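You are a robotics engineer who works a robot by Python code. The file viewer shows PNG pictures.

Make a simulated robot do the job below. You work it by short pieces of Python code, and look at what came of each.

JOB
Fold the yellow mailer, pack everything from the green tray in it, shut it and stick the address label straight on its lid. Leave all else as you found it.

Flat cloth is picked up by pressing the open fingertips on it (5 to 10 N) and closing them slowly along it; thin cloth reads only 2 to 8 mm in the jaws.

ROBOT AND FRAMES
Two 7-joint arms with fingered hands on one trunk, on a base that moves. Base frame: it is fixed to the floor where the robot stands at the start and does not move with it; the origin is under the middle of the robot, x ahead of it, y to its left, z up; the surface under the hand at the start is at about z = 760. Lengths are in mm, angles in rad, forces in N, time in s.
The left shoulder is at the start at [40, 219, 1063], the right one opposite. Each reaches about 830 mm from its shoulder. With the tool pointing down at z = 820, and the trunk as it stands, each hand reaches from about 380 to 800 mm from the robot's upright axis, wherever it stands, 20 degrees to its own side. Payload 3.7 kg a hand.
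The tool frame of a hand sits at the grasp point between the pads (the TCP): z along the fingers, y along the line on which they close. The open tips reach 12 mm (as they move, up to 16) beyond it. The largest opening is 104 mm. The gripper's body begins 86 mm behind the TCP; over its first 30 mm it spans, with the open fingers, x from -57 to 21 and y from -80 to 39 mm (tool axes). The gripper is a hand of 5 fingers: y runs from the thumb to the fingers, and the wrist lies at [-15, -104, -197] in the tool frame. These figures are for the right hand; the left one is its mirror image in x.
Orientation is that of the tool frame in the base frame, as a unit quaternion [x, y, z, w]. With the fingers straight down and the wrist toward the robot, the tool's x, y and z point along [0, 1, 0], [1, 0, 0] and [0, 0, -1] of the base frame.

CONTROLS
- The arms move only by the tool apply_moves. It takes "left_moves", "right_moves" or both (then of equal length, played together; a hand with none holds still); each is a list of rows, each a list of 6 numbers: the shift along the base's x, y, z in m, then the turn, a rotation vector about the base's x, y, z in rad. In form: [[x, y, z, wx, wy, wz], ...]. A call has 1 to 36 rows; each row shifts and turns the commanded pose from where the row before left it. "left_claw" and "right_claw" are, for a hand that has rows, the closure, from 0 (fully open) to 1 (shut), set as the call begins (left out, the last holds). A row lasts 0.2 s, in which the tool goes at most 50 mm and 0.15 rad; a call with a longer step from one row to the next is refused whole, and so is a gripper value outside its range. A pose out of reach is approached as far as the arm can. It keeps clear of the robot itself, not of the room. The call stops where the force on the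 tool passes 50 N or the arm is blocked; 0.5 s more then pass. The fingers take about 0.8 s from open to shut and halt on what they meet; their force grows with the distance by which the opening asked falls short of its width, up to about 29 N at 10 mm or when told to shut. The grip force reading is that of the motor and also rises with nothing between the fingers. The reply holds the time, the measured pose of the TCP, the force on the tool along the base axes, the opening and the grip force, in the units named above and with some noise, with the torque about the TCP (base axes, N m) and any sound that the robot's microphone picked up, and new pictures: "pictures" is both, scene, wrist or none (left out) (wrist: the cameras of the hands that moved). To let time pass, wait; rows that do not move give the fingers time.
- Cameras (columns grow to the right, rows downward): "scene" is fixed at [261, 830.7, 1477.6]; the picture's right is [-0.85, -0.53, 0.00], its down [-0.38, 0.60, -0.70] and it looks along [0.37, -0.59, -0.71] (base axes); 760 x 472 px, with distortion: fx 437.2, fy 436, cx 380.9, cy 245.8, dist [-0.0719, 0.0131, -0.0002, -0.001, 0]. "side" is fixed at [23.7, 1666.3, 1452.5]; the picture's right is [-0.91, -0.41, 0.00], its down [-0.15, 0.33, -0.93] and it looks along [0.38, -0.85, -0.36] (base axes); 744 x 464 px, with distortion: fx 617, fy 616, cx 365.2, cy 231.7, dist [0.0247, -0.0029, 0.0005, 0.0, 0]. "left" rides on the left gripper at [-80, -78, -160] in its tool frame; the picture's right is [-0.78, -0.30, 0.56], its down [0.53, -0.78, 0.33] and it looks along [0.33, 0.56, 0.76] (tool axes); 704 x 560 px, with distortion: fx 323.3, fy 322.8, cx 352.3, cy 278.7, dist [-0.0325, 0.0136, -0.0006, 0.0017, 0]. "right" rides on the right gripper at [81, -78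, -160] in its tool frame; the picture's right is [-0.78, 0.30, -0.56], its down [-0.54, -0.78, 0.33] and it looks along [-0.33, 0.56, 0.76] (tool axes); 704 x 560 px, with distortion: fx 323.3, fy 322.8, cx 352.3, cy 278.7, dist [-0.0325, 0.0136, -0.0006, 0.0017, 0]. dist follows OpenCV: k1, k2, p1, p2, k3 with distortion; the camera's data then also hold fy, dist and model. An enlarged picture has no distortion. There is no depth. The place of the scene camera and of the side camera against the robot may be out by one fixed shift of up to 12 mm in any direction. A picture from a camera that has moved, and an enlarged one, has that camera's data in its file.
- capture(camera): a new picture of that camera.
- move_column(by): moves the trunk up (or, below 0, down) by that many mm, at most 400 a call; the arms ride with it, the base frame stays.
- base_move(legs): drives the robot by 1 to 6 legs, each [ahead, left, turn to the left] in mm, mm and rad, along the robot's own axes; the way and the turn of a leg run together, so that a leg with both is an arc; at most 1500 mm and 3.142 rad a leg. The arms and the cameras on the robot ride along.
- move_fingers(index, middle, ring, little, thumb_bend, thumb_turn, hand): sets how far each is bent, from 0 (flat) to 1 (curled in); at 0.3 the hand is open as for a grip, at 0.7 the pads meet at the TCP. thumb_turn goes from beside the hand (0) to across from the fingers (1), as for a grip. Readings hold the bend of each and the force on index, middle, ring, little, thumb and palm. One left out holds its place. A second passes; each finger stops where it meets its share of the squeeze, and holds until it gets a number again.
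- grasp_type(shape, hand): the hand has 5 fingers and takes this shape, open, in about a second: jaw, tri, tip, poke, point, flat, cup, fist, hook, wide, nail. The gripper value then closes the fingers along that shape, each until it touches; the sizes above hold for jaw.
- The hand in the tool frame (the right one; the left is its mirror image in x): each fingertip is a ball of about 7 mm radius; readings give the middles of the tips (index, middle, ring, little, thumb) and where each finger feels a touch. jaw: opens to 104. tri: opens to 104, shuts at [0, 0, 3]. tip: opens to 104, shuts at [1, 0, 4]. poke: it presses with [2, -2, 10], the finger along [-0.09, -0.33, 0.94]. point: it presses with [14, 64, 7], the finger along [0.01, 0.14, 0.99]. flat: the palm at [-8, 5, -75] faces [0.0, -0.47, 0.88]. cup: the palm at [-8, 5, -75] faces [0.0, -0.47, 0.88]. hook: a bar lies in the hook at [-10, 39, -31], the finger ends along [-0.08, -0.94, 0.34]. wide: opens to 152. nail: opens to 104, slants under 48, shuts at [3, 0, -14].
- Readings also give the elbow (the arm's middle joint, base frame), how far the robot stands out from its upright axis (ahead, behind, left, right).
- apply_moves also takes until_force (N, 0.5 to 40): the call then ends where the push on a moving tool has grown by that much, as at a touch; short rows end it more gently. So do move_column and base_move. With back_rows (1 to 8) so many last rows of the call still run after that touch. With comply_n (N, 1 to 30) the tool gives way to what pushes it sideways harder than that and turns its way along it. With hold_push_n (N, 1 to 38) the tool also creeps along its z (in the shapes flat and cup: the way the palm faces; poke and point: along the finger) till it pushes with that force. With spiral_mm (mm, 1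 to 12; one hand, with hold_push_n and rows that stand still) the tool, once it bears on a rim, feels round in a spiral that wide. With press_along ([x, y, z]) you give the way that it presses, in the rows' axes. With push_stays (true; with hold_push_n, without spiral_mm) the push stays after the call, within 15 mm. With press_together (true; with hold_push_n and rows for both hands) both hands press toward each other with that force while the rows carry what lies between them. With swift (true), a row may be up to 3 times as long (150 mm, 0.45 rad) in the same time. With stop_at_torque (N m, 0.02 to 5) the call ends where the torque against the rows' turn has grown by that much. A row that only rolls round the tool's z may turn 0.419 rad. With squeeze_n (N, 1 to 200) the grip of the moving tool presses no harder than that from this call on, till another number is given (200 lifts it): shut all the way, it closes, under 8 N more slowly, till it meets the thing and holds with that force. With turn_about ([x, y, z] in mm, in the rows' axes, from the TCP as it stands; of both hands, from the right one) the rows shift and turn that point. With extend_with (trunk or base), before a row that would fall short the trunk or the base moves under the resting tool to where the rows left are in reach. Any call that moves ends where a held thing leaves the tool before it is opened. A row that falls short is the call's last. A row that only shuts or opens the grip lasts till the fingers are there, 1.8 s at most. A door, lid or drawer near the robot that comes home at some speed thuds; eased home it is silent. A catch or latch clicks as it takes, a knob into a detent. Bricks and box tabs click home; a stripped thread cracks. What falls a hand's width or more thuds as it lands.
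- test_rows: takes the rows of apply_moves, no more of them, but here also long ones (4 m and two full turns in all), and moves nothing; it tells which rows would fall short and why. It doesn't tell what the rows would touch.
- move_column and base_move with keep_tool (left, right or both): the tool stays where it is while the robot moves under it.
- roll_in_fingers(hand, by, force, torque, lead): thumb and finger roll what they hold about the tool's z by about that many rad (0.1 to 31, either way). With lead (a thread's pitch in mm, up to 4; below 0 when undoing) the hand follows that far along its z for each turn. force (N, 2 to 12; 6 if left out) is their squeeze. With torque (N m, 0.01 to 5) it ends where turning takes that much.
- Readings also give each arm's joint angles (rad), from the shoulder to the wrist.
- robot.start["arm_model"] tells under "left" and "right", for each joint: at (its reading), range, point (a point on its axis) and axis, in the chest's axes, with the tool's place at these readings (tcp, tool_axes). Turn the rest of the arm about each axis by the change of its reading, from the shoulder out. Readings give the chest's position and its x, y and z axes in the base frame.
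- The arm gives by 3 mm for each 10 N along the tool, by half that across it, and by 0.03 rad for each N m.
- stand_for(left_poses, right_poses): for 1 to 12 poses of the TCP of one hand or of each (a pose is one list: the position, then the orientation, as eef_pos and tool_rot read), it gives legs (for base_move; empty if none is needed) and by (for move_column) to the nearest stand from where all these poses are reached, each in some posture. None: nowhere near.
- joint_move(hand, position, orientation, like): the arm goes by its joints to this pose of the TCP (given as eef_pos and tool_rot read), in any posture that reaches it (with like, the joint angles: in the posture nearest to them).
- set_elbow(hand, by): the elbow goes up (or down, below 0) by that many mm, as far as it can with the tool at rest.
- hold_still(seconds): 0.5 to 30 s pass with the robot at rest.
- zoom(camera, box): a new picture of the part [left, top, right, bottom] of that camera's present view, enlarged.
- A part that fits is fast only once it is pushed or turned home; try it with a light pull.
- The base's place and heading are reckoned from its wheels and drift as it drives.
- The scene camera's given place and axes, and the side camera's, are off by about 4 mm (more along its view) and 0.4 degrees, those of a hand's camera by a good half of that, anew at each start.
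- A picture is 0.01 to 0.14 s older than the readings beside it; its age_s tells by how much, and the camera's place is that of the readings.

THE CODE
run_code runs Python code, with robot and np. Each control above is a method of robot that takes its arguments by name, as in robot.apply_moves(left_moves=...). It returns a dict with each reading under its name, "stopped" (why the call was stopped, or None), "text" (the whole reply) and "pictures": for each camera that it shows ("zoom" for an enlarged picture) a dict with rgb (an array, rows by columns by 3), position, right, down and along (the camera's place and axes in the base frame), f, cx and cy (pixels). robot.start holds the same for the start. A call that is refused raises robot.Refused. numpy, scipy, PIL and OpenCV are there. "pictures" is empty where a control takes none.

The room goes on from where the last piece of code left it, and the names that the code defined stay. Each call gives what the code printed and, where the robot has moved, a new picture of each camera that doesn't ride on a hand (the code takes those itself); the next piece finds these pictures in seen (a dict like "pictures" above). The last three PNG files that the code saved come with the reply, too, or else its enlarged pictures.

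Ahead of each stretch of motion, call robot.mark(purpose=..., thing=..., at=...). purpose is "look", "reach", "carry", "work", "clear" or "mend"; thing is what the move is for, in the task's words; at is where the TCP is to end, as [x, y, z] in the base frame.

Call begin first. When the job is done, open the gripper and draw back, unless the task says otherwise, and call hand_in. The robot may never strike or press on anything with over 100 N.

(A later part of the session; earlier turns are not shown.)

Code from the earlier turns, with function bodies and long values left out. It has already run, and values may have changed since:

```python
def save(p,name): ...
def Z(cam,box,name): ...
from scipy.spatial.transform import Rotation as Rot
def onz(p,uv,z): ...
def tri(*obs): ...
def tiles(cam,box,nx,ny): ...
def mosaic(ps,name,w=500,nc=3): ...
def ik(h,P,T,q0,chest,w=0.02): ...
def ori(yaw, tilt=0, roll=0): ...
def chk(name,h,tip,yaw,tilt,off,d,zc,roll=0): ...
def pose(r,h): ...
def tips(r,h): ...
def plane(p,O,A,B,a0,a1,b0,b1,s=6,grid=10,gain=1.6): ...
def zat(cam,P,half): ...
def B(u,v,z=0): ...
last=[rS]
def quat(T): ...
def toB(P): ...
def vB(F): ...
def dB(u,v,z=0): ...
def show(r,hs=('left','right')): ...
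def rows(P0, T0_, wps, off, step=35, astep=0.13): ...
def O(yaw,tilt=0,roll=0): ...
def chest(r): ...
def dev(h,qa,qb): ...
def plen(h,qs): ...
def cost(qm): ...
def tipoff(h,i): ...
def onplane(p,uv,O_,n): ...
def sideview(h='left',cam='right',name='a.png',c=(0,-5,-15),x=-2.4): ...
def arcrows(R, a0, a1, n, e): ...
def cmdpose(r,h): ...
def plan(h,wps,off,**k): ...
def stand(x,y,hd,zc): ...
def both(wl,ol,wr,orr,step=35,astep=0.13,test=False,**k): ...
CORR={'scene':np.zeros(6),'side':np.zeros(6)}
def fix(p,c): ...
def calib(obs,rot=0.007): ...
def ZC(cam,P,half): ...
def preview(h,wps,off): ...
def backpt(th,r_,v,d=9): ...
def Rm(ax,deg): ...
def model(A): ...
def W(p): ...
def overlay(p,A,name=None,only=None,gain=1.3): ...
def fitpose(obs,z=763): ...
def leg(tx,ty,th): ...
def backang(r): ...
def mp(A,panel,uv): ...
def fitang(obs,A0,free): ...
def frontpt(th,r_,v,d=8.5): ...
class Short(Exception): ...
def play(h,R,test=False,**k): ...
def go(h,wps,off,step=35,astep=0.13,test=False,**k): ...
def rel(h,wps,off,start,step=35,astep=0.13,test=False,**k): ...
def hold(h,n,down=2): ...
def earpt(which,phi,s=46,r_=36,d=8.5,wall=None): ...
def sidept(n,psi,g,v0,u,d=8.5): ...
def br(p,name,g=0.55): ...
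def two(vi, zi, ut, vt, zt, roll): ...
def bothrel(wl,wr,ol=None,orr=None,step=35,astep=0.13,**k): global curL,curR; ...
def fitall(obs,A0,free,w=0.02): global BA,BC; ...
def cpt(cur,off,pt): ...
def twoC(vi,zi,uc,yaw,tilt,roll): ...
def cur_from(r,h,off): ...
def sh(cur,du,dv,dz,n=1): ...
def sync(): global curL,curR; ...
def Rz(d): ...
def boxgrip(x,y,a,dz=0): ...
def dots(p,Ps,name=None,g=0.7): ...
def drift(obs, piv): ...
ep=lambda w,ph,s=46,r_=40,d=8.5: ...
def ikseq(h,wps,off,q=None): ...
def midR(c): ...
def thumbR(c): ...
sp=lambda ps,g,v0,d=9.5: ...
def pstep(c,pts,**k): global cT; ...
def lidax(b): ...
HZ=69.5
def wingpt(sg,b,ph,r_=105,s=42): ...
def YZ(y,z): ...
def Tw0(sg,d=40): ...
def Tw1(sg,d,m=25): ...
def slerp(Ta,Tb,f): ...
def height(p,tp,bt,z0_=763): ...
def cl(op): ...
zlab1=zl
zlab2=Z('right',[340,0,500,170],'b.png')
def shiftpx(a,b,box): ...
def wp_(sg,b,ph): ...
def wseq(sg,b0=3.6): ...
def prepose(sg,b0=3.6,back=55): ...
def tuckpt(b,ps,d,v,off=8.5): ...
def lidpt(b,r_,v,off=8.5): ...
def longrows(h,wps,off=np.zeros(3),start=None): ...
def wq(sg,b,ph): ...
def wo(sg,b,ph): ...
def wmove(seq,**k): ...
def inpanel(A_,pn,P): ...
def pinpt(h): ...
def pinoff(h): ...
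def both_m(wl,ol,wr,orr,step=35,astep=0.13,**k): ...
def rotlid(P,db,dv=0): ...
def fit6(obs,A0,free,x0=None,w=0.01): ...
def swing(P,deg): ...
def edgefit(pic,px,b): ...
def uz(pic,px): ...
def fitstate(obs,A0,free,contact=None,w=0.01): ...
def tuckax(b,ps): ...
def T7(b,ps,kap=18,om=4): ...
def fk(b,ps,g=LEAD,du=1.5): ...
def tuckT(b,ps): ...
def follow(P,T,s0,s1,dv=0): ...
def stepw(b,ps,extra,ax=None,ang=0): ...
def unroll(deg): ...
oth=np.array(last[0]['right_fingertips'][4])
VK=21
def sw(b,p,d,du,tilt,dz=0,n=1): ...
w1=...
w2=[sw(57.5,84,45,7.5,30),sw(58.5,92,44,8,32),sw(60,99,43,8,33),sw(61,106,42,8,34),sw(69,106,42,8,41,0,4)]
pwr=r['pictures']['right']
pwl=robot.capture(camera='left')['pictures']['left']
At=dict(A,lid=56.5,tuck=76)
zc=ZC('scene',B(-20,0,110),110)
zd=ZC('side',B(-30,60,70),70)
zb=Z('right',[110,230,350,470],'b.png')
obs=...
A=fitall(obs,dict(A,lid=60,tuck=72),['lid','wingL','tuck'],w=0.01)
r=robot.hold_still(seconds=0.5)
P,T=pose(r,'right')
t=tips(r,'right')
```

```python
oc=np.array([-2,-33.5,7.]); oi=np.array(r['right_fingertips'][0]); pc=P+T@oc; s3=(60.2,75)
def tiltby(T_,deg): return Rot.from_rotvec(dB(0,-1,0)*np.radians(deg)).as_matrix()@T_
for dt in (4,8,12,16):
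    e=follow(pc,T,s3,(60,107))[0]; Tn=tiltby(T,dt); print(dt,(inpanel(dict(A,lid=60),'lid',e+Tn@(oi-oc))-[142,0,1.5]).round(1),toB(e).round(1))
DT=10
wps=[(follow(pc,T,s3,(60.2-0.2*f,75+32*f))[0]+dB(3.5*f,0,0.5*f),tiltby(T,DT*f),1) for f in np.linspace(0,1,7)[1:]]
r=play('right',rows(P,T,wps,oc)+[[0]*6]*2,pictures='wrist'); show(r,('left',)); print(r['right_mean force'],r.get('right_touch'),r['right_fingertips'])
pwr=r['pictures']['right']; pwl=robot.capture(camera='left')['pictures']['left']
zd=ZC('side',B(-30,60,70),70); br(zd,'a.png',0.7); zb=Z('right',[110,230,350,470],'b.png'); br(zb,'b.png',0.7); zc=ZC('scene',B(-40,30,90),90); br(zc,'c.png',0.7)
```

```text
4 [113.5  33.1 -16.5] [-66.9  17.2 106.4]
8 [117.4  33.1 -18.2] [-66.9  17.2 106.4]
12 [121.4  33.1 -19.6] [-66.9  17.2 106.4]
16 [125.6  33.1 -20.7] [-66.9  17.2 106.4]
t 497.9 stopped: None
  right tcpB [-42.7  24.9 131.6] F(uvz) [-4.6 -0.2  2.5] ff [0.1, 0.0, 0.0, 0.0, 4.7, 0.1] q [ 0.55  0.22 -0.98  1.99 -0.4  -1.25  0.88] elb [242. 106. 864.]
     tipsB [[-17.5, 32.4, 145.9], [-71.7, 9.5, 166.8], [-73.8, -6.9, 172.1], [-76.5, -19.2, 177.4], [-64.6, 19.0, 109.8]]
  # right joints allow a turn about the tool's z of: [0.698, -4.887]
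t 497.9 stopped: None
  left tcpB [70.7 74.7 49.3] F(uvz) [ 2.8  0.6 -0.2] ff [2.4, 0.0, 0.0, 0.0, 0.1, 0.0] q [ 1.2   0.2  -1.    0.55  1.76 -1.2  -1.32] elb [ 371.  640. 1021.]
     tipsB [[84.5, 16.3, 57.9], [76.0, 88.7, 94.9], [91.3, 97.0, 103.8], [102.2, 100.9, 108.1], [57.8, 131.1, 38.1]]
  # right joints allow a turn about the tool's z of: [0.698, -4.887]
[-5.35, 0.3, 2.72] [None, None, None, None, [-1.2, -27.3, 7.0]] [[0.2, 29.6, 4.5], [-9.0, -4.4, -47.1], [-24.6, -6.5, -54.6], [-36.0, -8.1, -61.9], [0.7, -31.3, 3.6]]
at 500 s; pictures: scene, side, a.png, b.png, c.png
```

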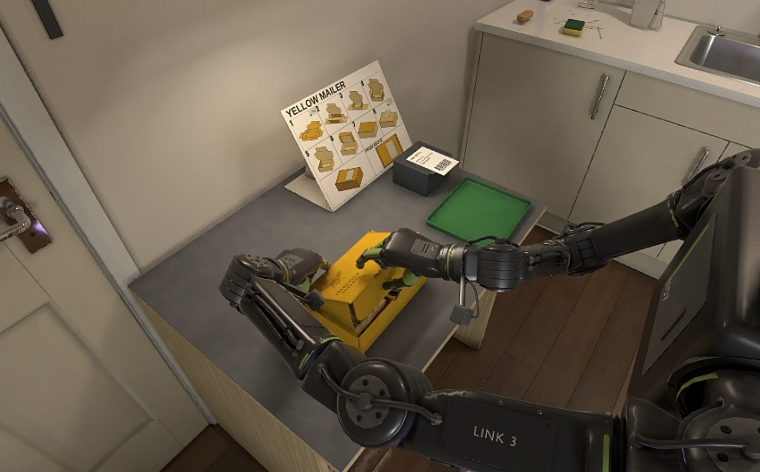

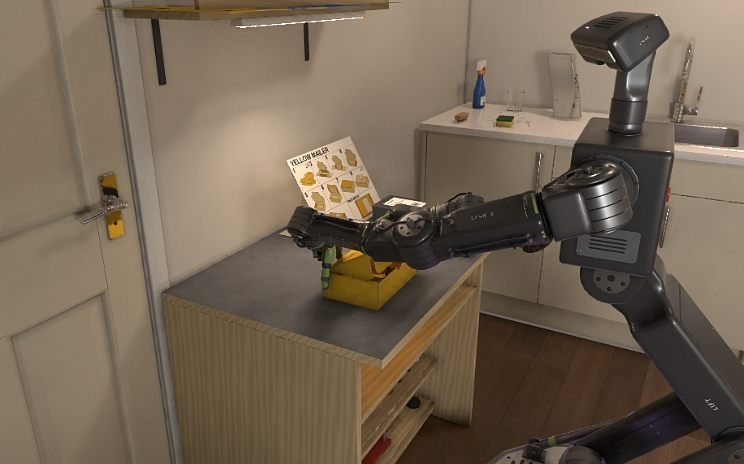

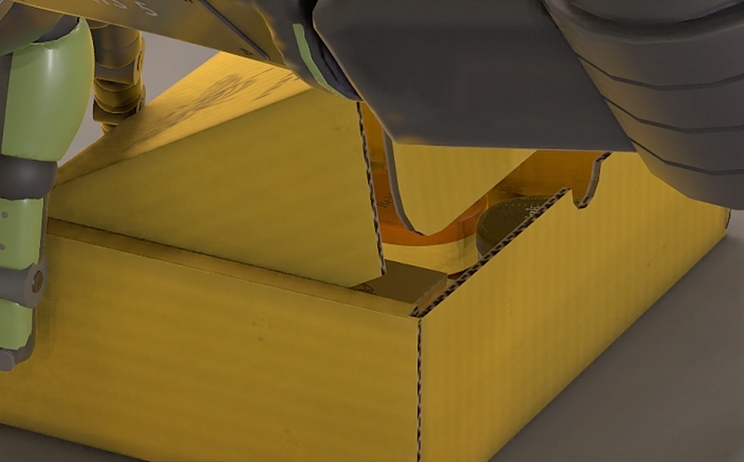

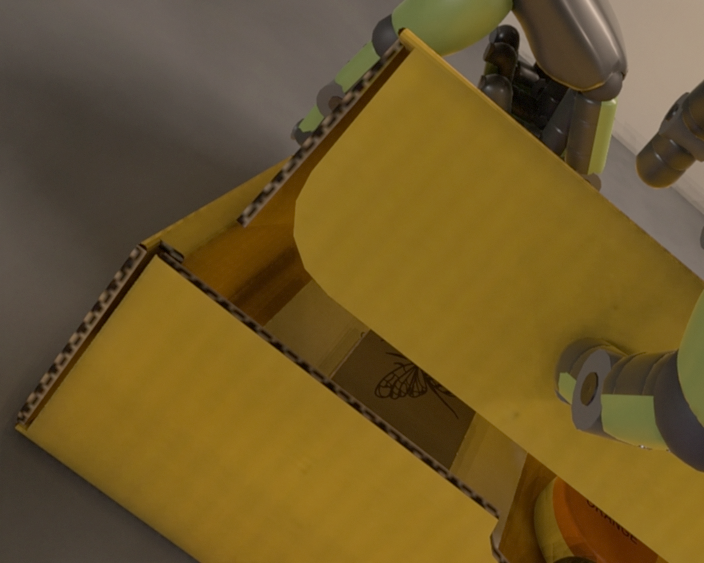

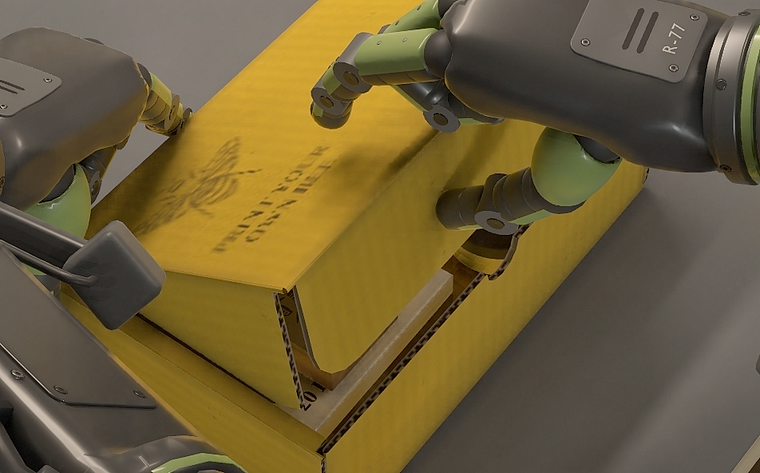

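```python
A2=dict(A); A2['tuck']=106
zs=ZC('scene',B(0,0,90),190); overlay(zs,A2,'a.png',only=['lid','tuck','front','outL'])
zd=ZC('side',B(0,0,90),170); overlay(zd,A2,'b.png',only=['lid','tuck','front','outL'])
pl=robot.capture(camera='left')['pictures']['left']; overlay(pl,A2,'c.png',only=['lid','tuck','front','outL'])
print(HZ)
```

```text
69.5
at 503 s; pictures: a.png, b.png, c.png
```

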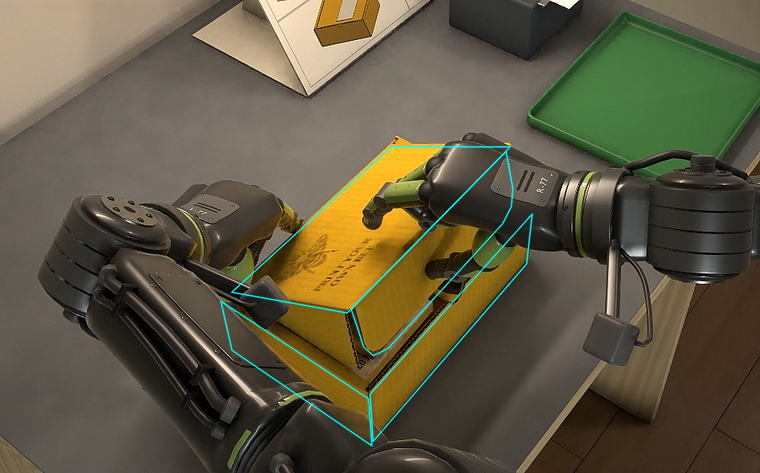

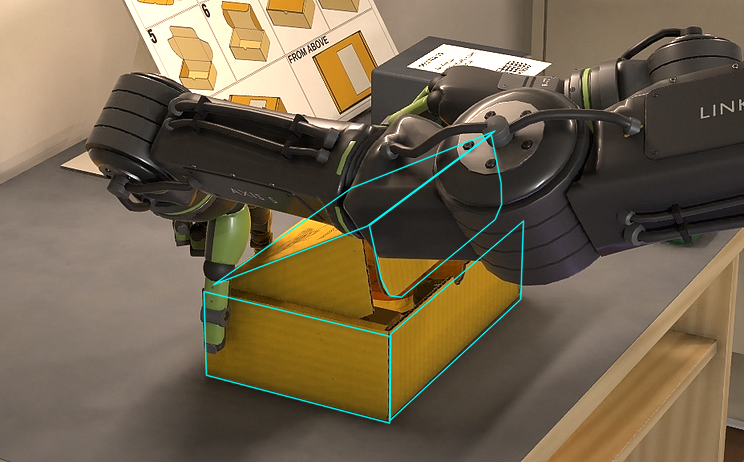

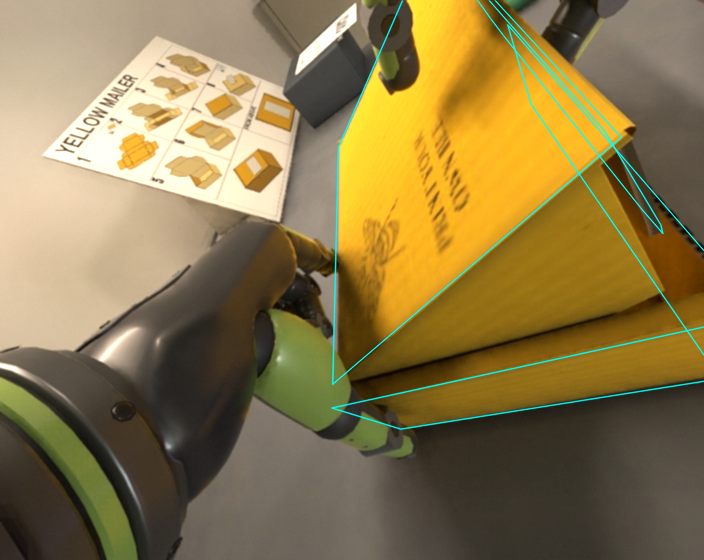

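```python
z1=ZC('scene',B(-60,30,80),75); br(z1,'a.png',0.7)
z2=ZC('side',B(-60,50,80),70); br(z2,'b.png',0.7)
pr=robot.capture(camera='right')['pictures']['right']; overlay(pr,A2,'c.png',only=['lid','tuck','front','outL'])
```

```text
at 507 s; pictures: a.png, b.png, c.png
```

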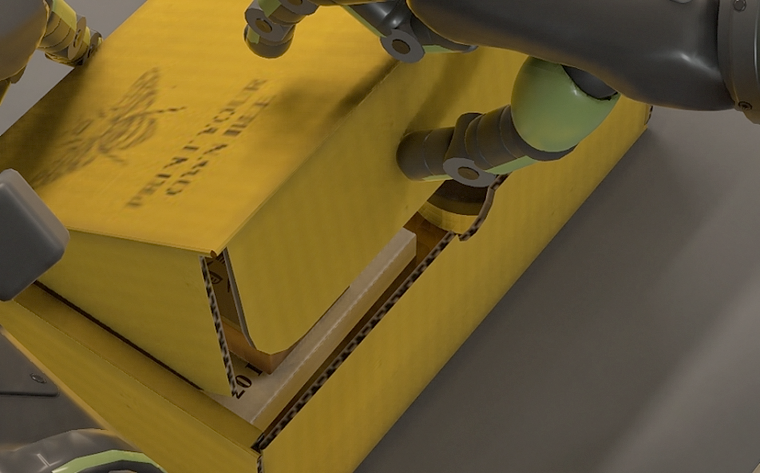

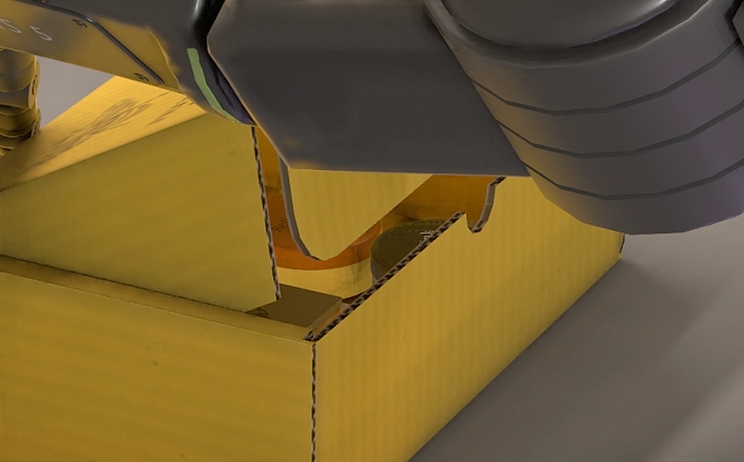

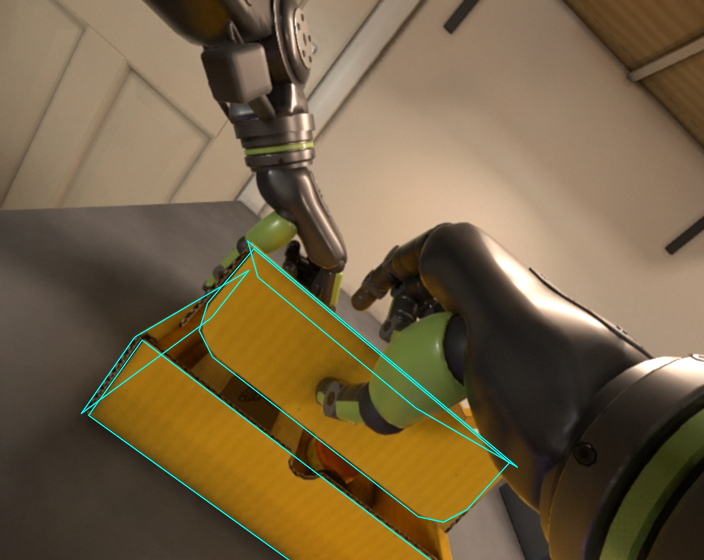

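```python
P,e=tri((z1,(415,234)),(z2,(343,297))); print(toB(P).round(1),e)
for z in (40,50,55): print(z,toB(onz(z1,(415,234),760+z)).round(1),toB(onz(z1,(250,420),760+z)).round(1),toB(onz(z2,(343,297),760+z)).round(1))
print(toB(onz(z1,(262,447),760+69)).round(1), toB(onz(z2,(312,340),760+69)).round(1))
P,e=tri((z1,(262,447)),(z2,(312,340))); print('corner',toB(P).round(1),e)
P,e=tri((z1,(272,353)),(z2,(318,259))); print('tuck corner',toB(P).round(1),e)
r=last[0]; print({k:r[k] for k in r if k.startswith('right_')})
```

```text
[-29.5 -12.3  19.8] [9.6, 9.6]
40 [-48.1  -2.2  40. ] [-49.5  89.   40. ] [-38.1  25.4  40. ]
50 [-52.6   4.1  50. ] [-54.   93.9  50. ] [-47.4  43.9  50. ]
55 [-54.8   7.2  55. ] [-56.2  96.3  55. ] [-52.1  53.1  55. ]
[-71.3 108.5  69. ] [-70.3 108.9  69. ]
corner [-70.7 108.5  68.8] [0.5, 0.5]
tuck corner [-60.4  87.8  84.3] [0.8, 0.8]
{'right_eef_pos': [546.6, 400.0, 891.6], 'right_tool_rot': [0.601, 0.733, 0.233, 0.219], 'right_ft_force': [-4.6, 0.1, 2.5], 'right_mean force': [-5.35, 0.3, 2.72], 'right_torque': [-0.02, 0.13, -0.02], 'right_grip_width': 46.5, 'right_gripper_force': 0.2, 'right_shape': 'tip', 'right_bend': [0.52, 0.93, 0.95, 0.96, 0.52, 1.0], 'right_finger forces': [0.1, 0.0, 0.0, 0.0, 4.7, 0.1], 'right_fingertips': [[0.2, 29.6, 4.5], [-9.0, -4.4, -47.1], [-24.6, -6.5, -54.6], [-36.0, -8.1, -61.9], [0.7, -31.3, 3.6]], 'right_touch': [None, None, None, None, [-1.2, -27.3, 7.0]], 'right_joint angles': [0.55, 0.215, -0.983, 1.991, -0.405, -1.255, 0.885], 'right_elbow': [241.5, 106.0, 864.4]}
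at 507 s; pictures: none, as the robot has not moved
```

```python
P,T=cmdpose(last[0],'right')
robot.mark(purpose='work',thing='mailer lid: swing it down with the tuck entering behind the front wall',at=[float(x) for x in rotlid(P,11)])
r=robot.move_fingers(index=0.61,hand='right'); show(r,('right',))
P,T=cmdpose(last[0],'right')
wps=[(rotlid(P,d),tiltby(T,d),1) for d in (1.5,3.5,5.5,7.5,9.5,11)]
R=rows(P,T,wps,[0,0,0])
r=play('right',R); show(r,('left',))
A2['lid']=71
z1=ZC('scene',B(-60,30,80),110); overlay(z1,A2,'a.png',only=['lid','tuck','front'])
z2=ZC('side',B(-60,50,80),100); br(z2,'b.png',0.7)
pr=robot.capture(camera='right')['pictures']['right']; overlay(pr,A2,'c.png',only=['lid','tuck','front'])
```

```text
t 507.9 stopped: None
  right tcpB [-42.6  25.  131.7] F(uvz) [-3.9  0.8  1.7] ff [0.1, 0.0, 0.1, 0.0, 4.3, 0.0] q [ 0.55  0.22 -0.98  1.99 -0.41 -1.25  0.88] elb [242. 106. 864.]
     tipsB [[-26.8, 36.0, 140.2], [-71.7, 9.5, 166.8], [-73.9, -6.9, 172.1], [-76.6, -19.2, 177.4], [-64.5, 19.0, 109.8]]
t 509.8 stopped: None
  right tcpB [-51.   25.2 109.7] F(uvz) [-2.9  0.3  3. ] ff [1.2, 0.0, 0.0, 0.0, 3.7, 0.1] q [ 0.44  0.26 -1.07  1.95 -0.74 -1.09  1.06] elb [213.  96. 850.]
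     tipsB [[-37.2, 36.3, 121.1], [-86.1, 9.5, 138.7], [-89.1, -7.0, 143.5], [-92.7, -19.3, 148.1], [-68.4, 19.2, 84.1]]
  # right joints allow a turn about the tool's z of: [0.698, -4.014]
t 509.8 stopped: None
  left tcpB [70.7 74.8 49.4] F(uvz) [3.6 1.1 0.7] ff [2.6, 0.0, 0.1, 0.0, 0.0, 0.0] q [ 1.2   0.2  -1.    0.55  1.76 -1.2  -1.32] elb [ 368.  641. 1019.]
     tipsB [[84.5, 16.4, 58.0], [76.0, 88.8, 95.0], [91.3, 97.1, 103.9], [102.2, 101.0, 108.2], [57.8, 131.2, 38.2]]
  # right joints allow a turn about the tool's z of: [0.698, -4.014]
at 511 s; pictures: scene, side, a.png, b.png, c.png
```

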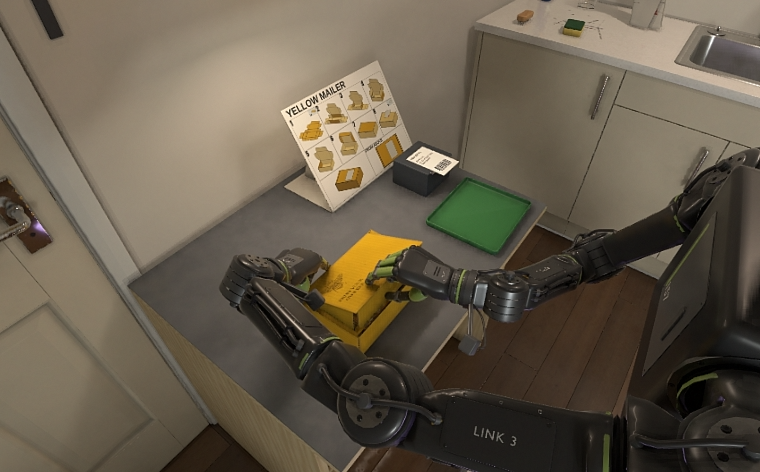

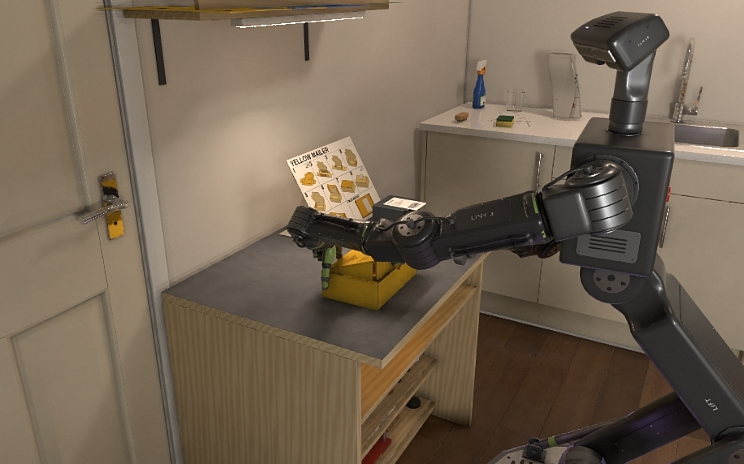

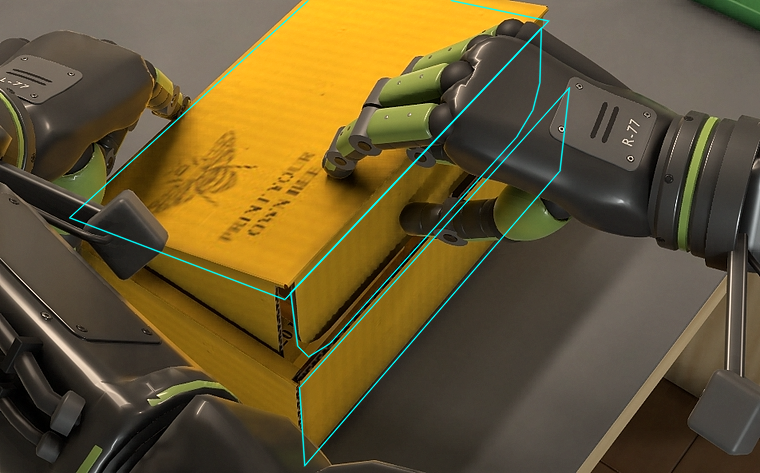

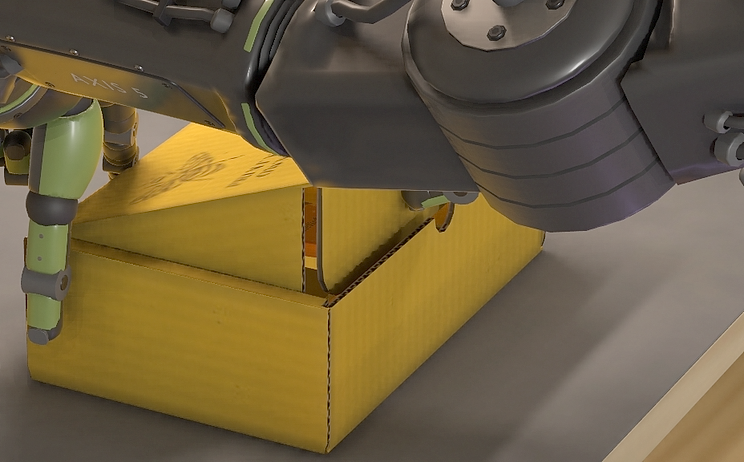

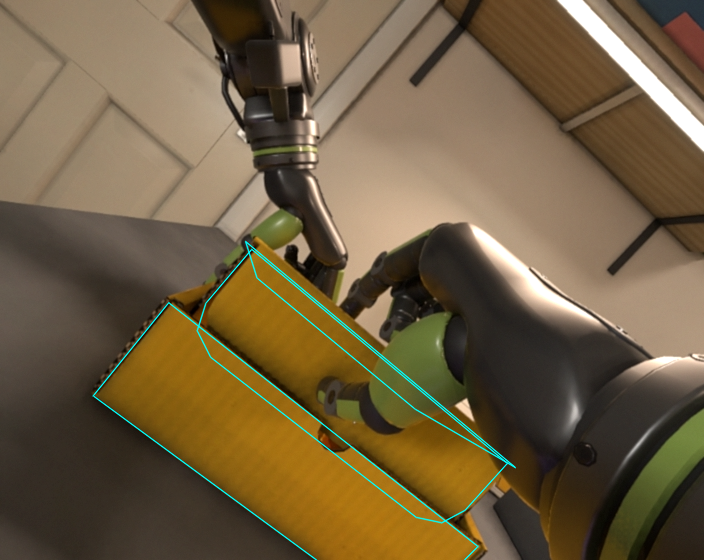

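```python
robot.mark(purpose='work',thing='mailer lid: press it shut',at=[float(x) for x in B(-66,30,77)])
r=robot.move_fingers(thumb_bend=0.33,hand='right'); show(r,('right',))
off=np.array(r['right_fingertips'][0]); P,T=cmdpose(r,'right'); I=P+T@off; print(toB(I))
wps=[(lidpt(b,122,35,8.5),tiltby(T,(b-70)*0.5),1) for b in (73,77,81,85,88,90)]
r=go('right',wps,off,until_force=12)
A2['lid']=90; A2['tuck']=90
z1=ZC('scene',B(0,0,70),170); overlay(z1,A2,'a.png',only=['lid','front'])
z2=ZC('side',B(-20,50,60),130); br(z2,'b.png',0.7)
pr=robot.capture(camera='right')['pictures']['right']; br(pr,'c.png',0.7)
```

```text
t 513.0 stopped: None
  right tcpB [-49.2  24.3 108.3] F(uvz) [-0.4 -0.2  0.1] ff [0.5, 0.1, 0.0, 0.0, 0.0, 0.0] q [ 0.44  0.26 -1.07  1.94 -0.75 -1.09  1.07] elb [213.  96. 850.]
     tipsB [[-35.2, 35.3, 119.6], [-84.2, 8.7, 137.4], [-87.2, -7.8, 142.2], [-90.8, -20.1, 146.9], [-97.0, -3.4, 59.0]]
[-35.24445712  35.34516633 119.59470161]
t 515.6 stopped: None
  right tcpB [-62.5  24.   67.1] F(uvz) [-1.2  0.7  2.4] ff [2.5, 0.0, 0.1, 0.1, 1.6, 0.1] q [ 0.33  0.28 -1.13  1.78 -1.19 -0.98  1.39] elb [181.  90. 838.]
     tipsB [[-50.7, 34.9, 80.8], [-102.3, 8.5, 89.4], [-106.2, -8.0, 93.5], [-110.6, -20.3, 97.4], [-84.1, 8.4, 22.8]]
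  # right joints allow a turn about the tool's z of: [1.047, -3.142]
at 517 s; pictures: scene, side, a.png, b.png, c.png
```

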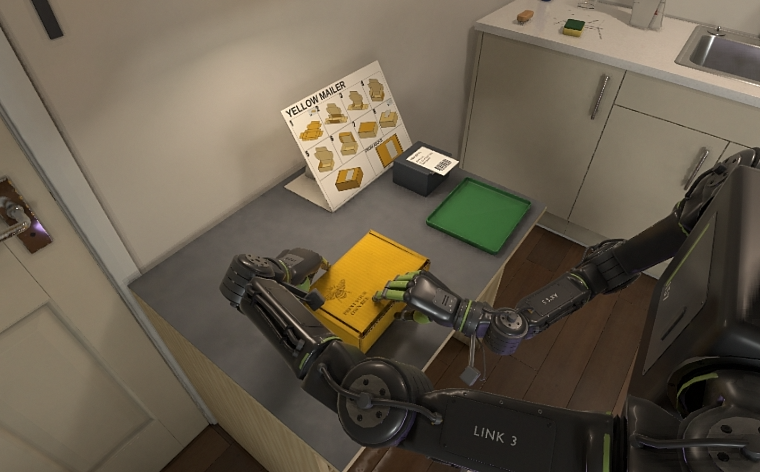

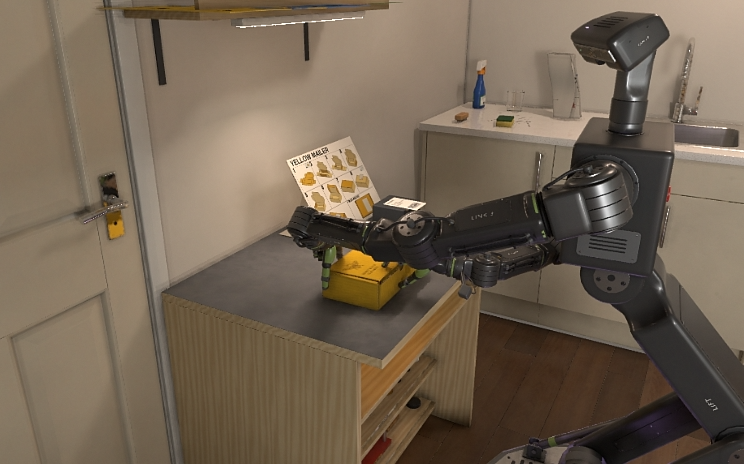

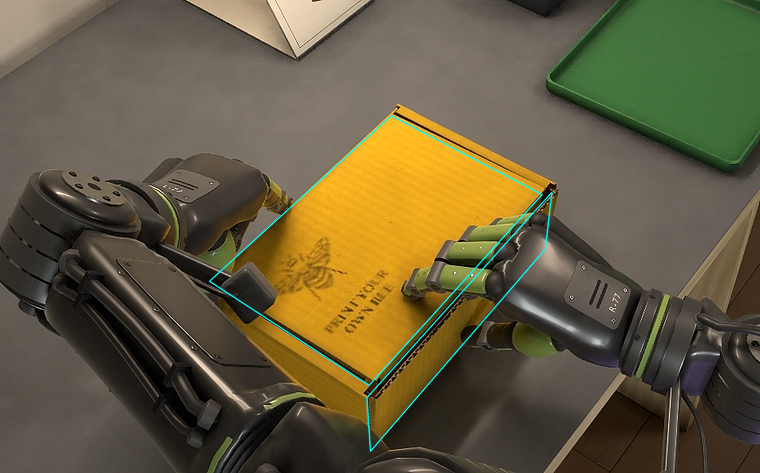

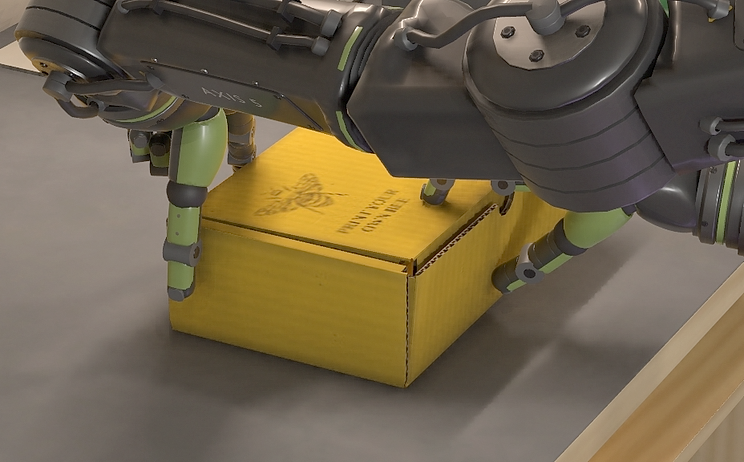

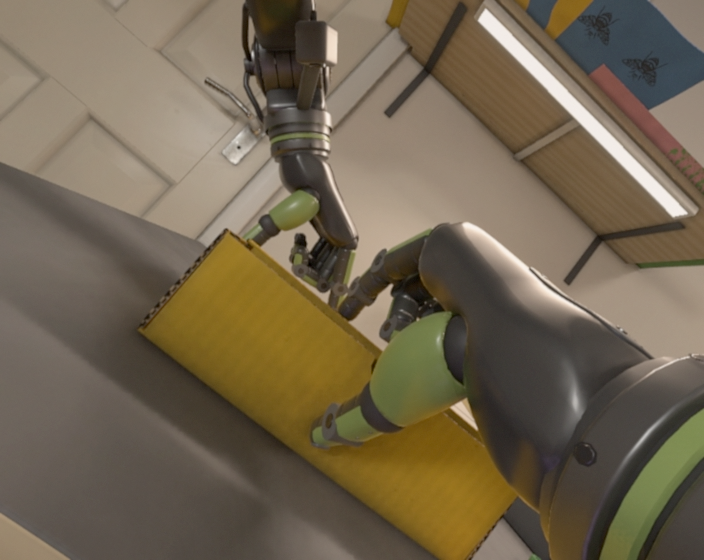

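```python
r=last[0]; off=np.array(r['right_fingertips'][0]); P,T=cmdpose(r,'right'); I=toB(P+T@off); print(I)
robot.mark(purpose='work',thing='mailer lid: press it home',at=[float(x) for x in B(-64,24,64)])
wps=[(B(I[0],I[1],I[2]-2),tiltby(T,-4),1),(B(I[0],I[1],I[2]-4),tiltby(T,-7),1),(B(I[0],I[1],I[2]-6),tiltby(T,-8),1)]
r=go('right',wps,off,until_force=7)
z1=ZC('scene',B(0,0,70),140); br(z1,'a.png',0.8)
z2=ZC('side',B(-20,70,60),90); br(z2,'b.png',0.7)
pr=robot.capture(camera='right')['pictures']['right']; br(pr,'c.png',0.7)
```

```text
[-50.18131167  34.85191329  80.07543709]
t 518.7 stopped: stopped in row 3 (right hand): the held thing left the tool; the commanded pose is now the measured one
  right tcpB [-63.1  23.4  63.5] F(uvz) [ 0.  -0.6  1. ] ff [0.8, 0.0, 0.0, 0.0, 0.0, 0.0] q [ 0.33  0.27 -1.1   1.82 -1.04 -0.98  1.28] elb [179.  92. 838.]
     tipsB [[-52.8, 33.2, 73.3], [-100.6, 7.9, 89.5], [-104.1, -8.6, 94.0], [-108.1, -20.9, 98.4], [-88.9, 7.7, 21.5]]
  # right joints allow a turn about the tool's z of: [0.873, -2.443]
  # stopped in row 3 (right hand): the held thing left the tool; the commanded pose is now the measured one
at 520 s; pictures: scene, side, a.png, b.png, c.png
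```

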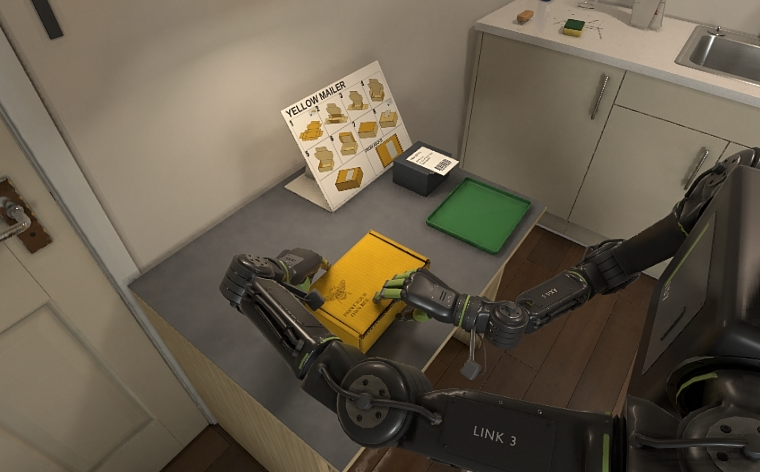

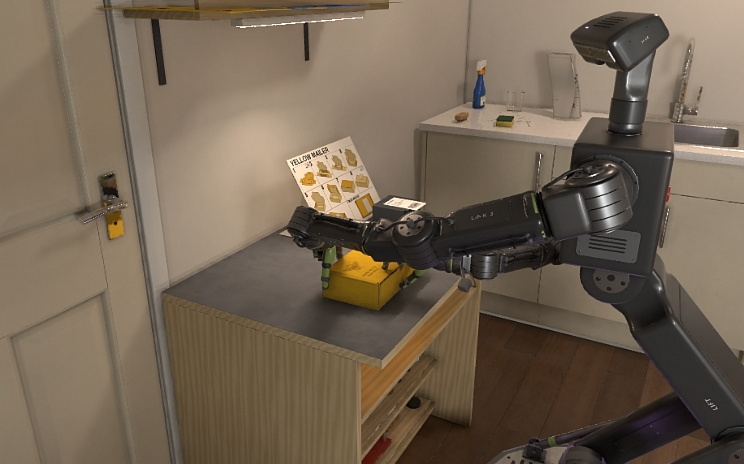

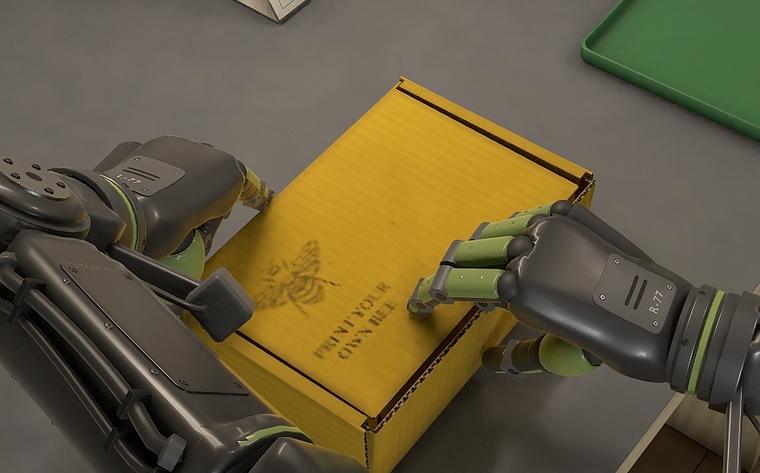

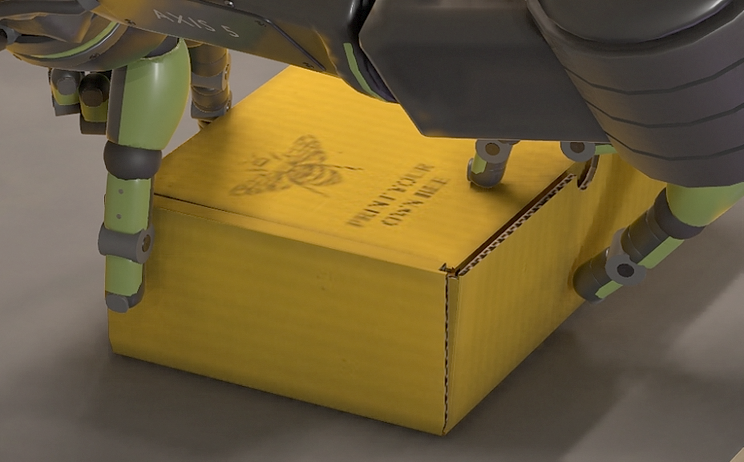

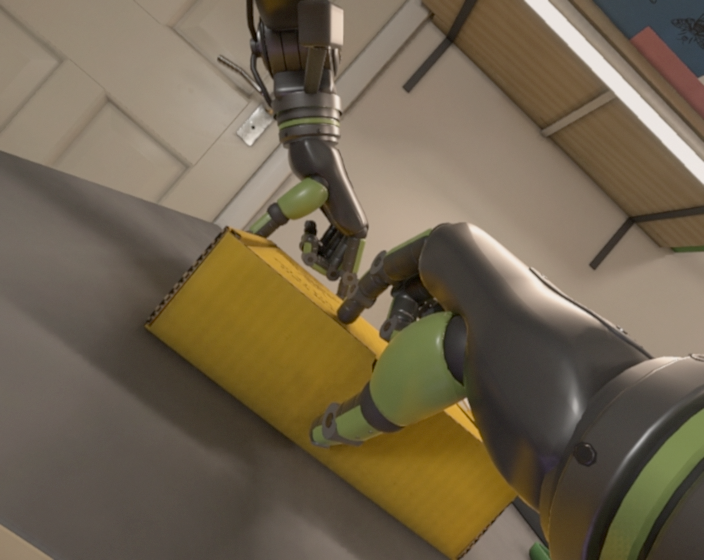

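```python
r=last[0]
Pr,Tr=pose(r,'right'); Pl,Tl=pose(r,'left'); print(toB(Pl), r['left_finger forces'])
robot.mark(purpose='clear',thing='shut mailer',at=[float(x) for x in Pr+dB(-38,-12,28)])
wr=[(Pr+dB(-3,0,7),Tr,1),(Pr+dB(-18,-3,19),Tr,1),(Pr+dB(-38,-12,28),Tr,1)]
wl=[(Pl+dB(5,3,3),Tl,1),(Pl+dB(7,6,35),Tl,1),(Pl+dB(2,10,69),Tl,1)]
r=both_m(wl,[0,0,0],wr,[0,0,0])
z1=ZC('scene',B(0,0,60),140); br(z1,'a.png',0.8)
z2=ZC('side',B(0,40,50),110); br(z2,'b.png',0.7)
pl=robot.capture(camera='left')['pictures']['left']; br(pl,'c.png',0.8)
```

```text
[70.02524728 74.17772186 50.5       ] [0.8, 0.1, 0.0, 0.0, 0.0, 0.0]
rows 3 3
t 522.0 stopped: None
  left tcpB [ 73.1  83.  117.8] F(uvz) [-0.3  0.2 -0.5] ff [0.0, 0.1, 0.0, 0.0, 0.0, 0.0] q [ 1.27  0.26 -0.97  0.69  1.74 -1.29 -1.18] elb [ 374.  663. 1047.]
     tipsB [[86.1, 27.9, 124.4], [78.3, 97.0, 163.4], [93.7, 105.3, 172.4], [104.5, 109.1, 176.7], [60.3, 139.4, 106.6]]
  right tcpB [-99.3  13.5  91.3] F(uvz) [ 0.3  0.7 -0.4] ff [0.1, 0.0, 0.0, 0.0, 0.1, 0.1] q [ 0.27  0.3  -1.11  2.01 -1.02 -1.06  1.16] elb [158.  80. 834.]
     tipsB [[-89.8, 22.9, 99.8], [-136.8, -2.0, 117.3], [-140.3, -18.4, 121.8], [-144.3, -30.7, 126.2], [-125.1, -2.2, 49.3]]
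  # left joints allow a turn about the tool's z of: [0.175, -2.967]
  # right joints allow a turn about the tool's z of: [0.873, -3.84]
at 524 s; pictures: scene, side, a.png, b.png, c.png
```

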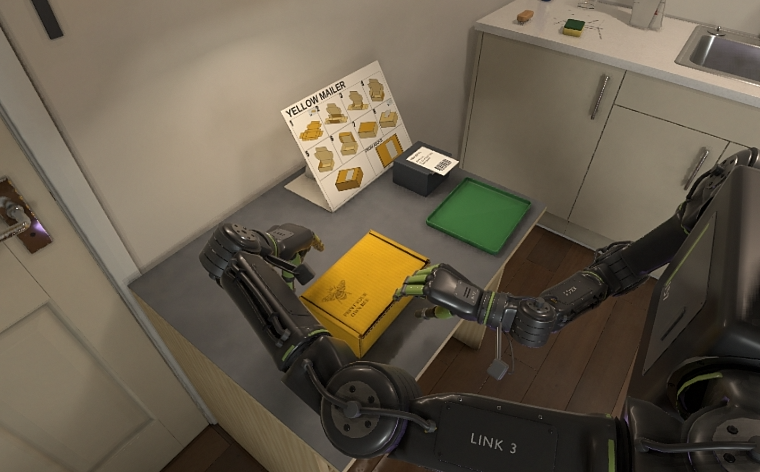

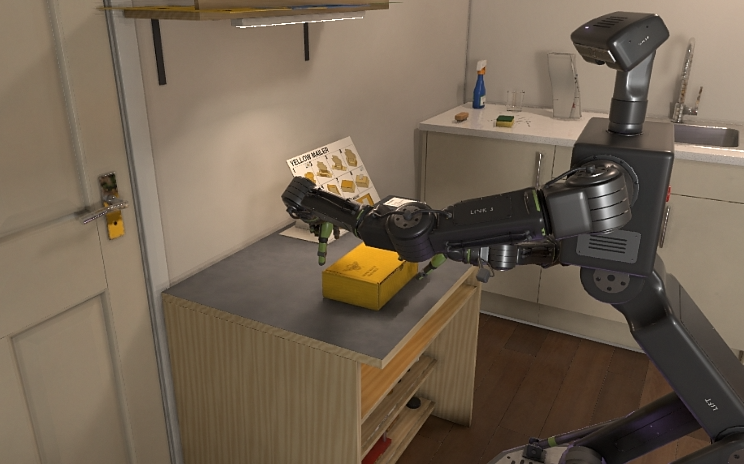

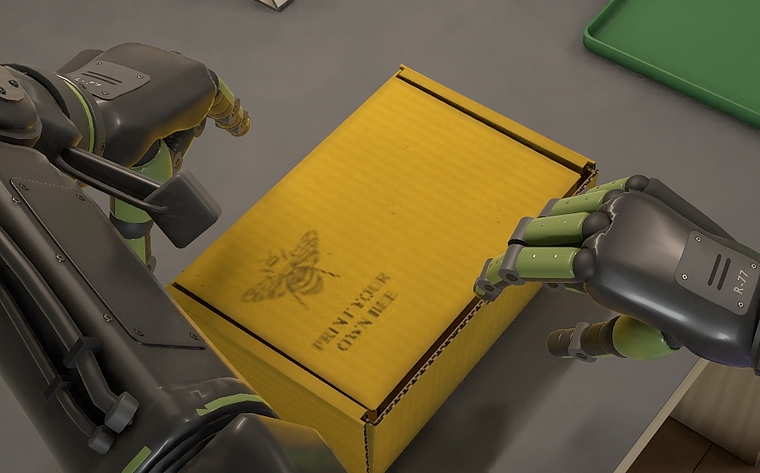

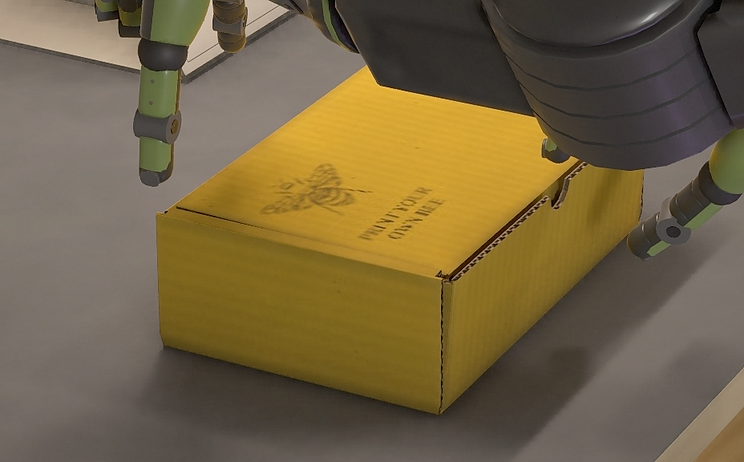

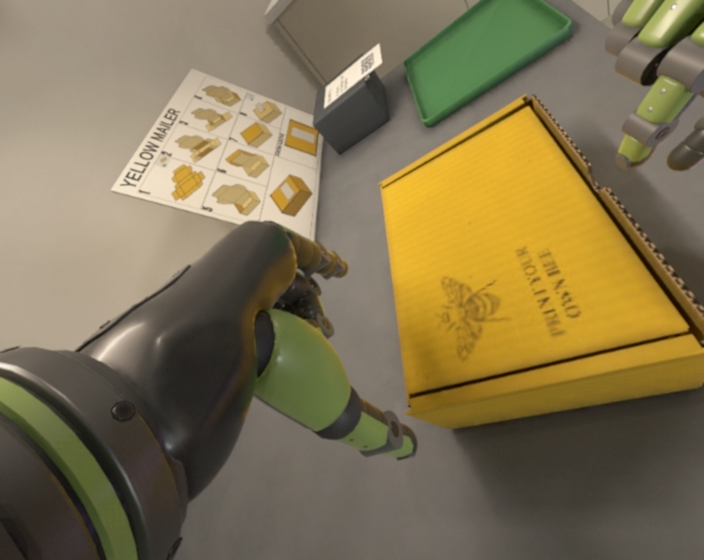

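```python
za=Z('scene',[320,120,420,200],'a.png')
zb=ZC('scene',[660,-55,830],85); save(zb,'b.png')
zc=Z('left',[255,105,345,225],'c.png')
print(CORR)
```

```text
{'scene': array([ 7.25138767e+00, -1.33491520e+01,  1.53679823e+00, -1.45734851e-03,
       -1.39097592e-03,  3.77889695e-03]), 'side': array([ 6.31702266e+00, -1.80091247e+01,  4.26093324e-01,  1.45573457e-03,
        7.69660982e-04, -1.36998429e-04])}
at 527 s; pictures: a.png, b.png, c.png
```

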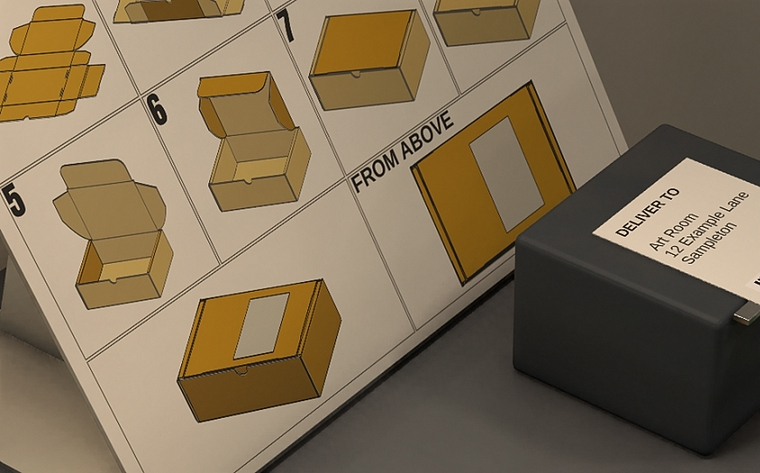

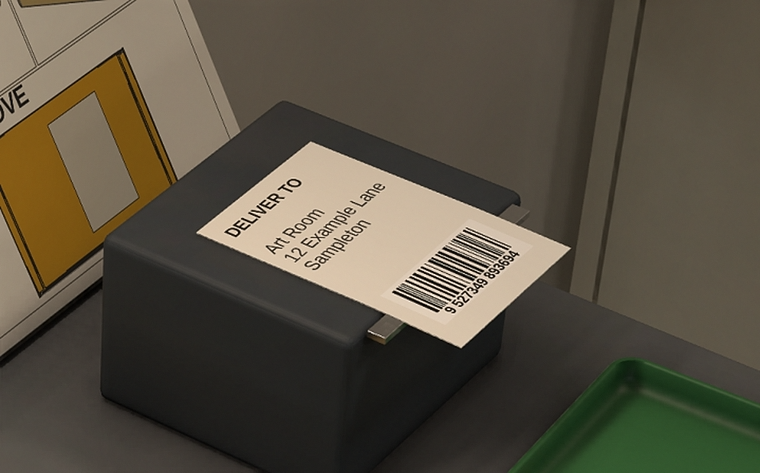

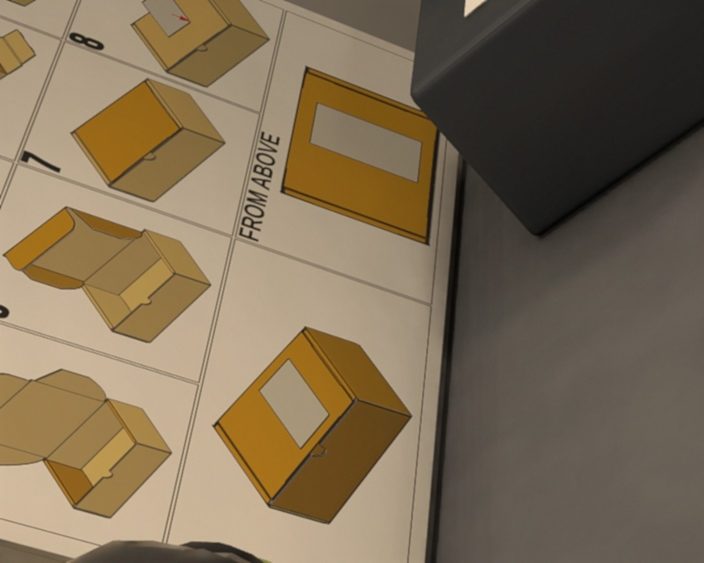

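```python
cs=[(196,234),(311,142),(571,248),(463,347)]
c1=[(265,88),(465,245),(458,526),(211,375)]; c2=[(253,23),(476,228),(494,540),(215,332)]
LC=[]
for a,b,c in zip(cs,c1,c2):
    P,e=tri((zb,a),(zlab1,b),(zlab2,c)); LC.append(P); print(P.round(1),e,onz(zb,a,830).round(1))
zl=robot.zoom(camera='left',box=[305,30,405,130])['pictures']['zoom']; save(zl,'a.png')
zs2=ZC('side',[660,-55,830],80); save(zs2,'b.png')
zbox=ZC('scene',B(0,0,60),125); br(zbox,'c.png',0.8)
```

```text
[722.5 -20.8 832.1] [0.7, 0.4, 0.3] [723.5 -22.5 830. ]
[716.  -97.4 832.5] [1.1, 0.8, 0.5] [717.  -98.9 830. ]
[603.8 -89.9 829.2] [0.5, 0.5, 0.5] [603.3 -88.1 830. ]
[608.7 -11.2 830.8] [0.4, 0.5, 0.3] [609.5 -12.8 830. ]
at 530 s; pictures: a.png, b.png, c.png
```

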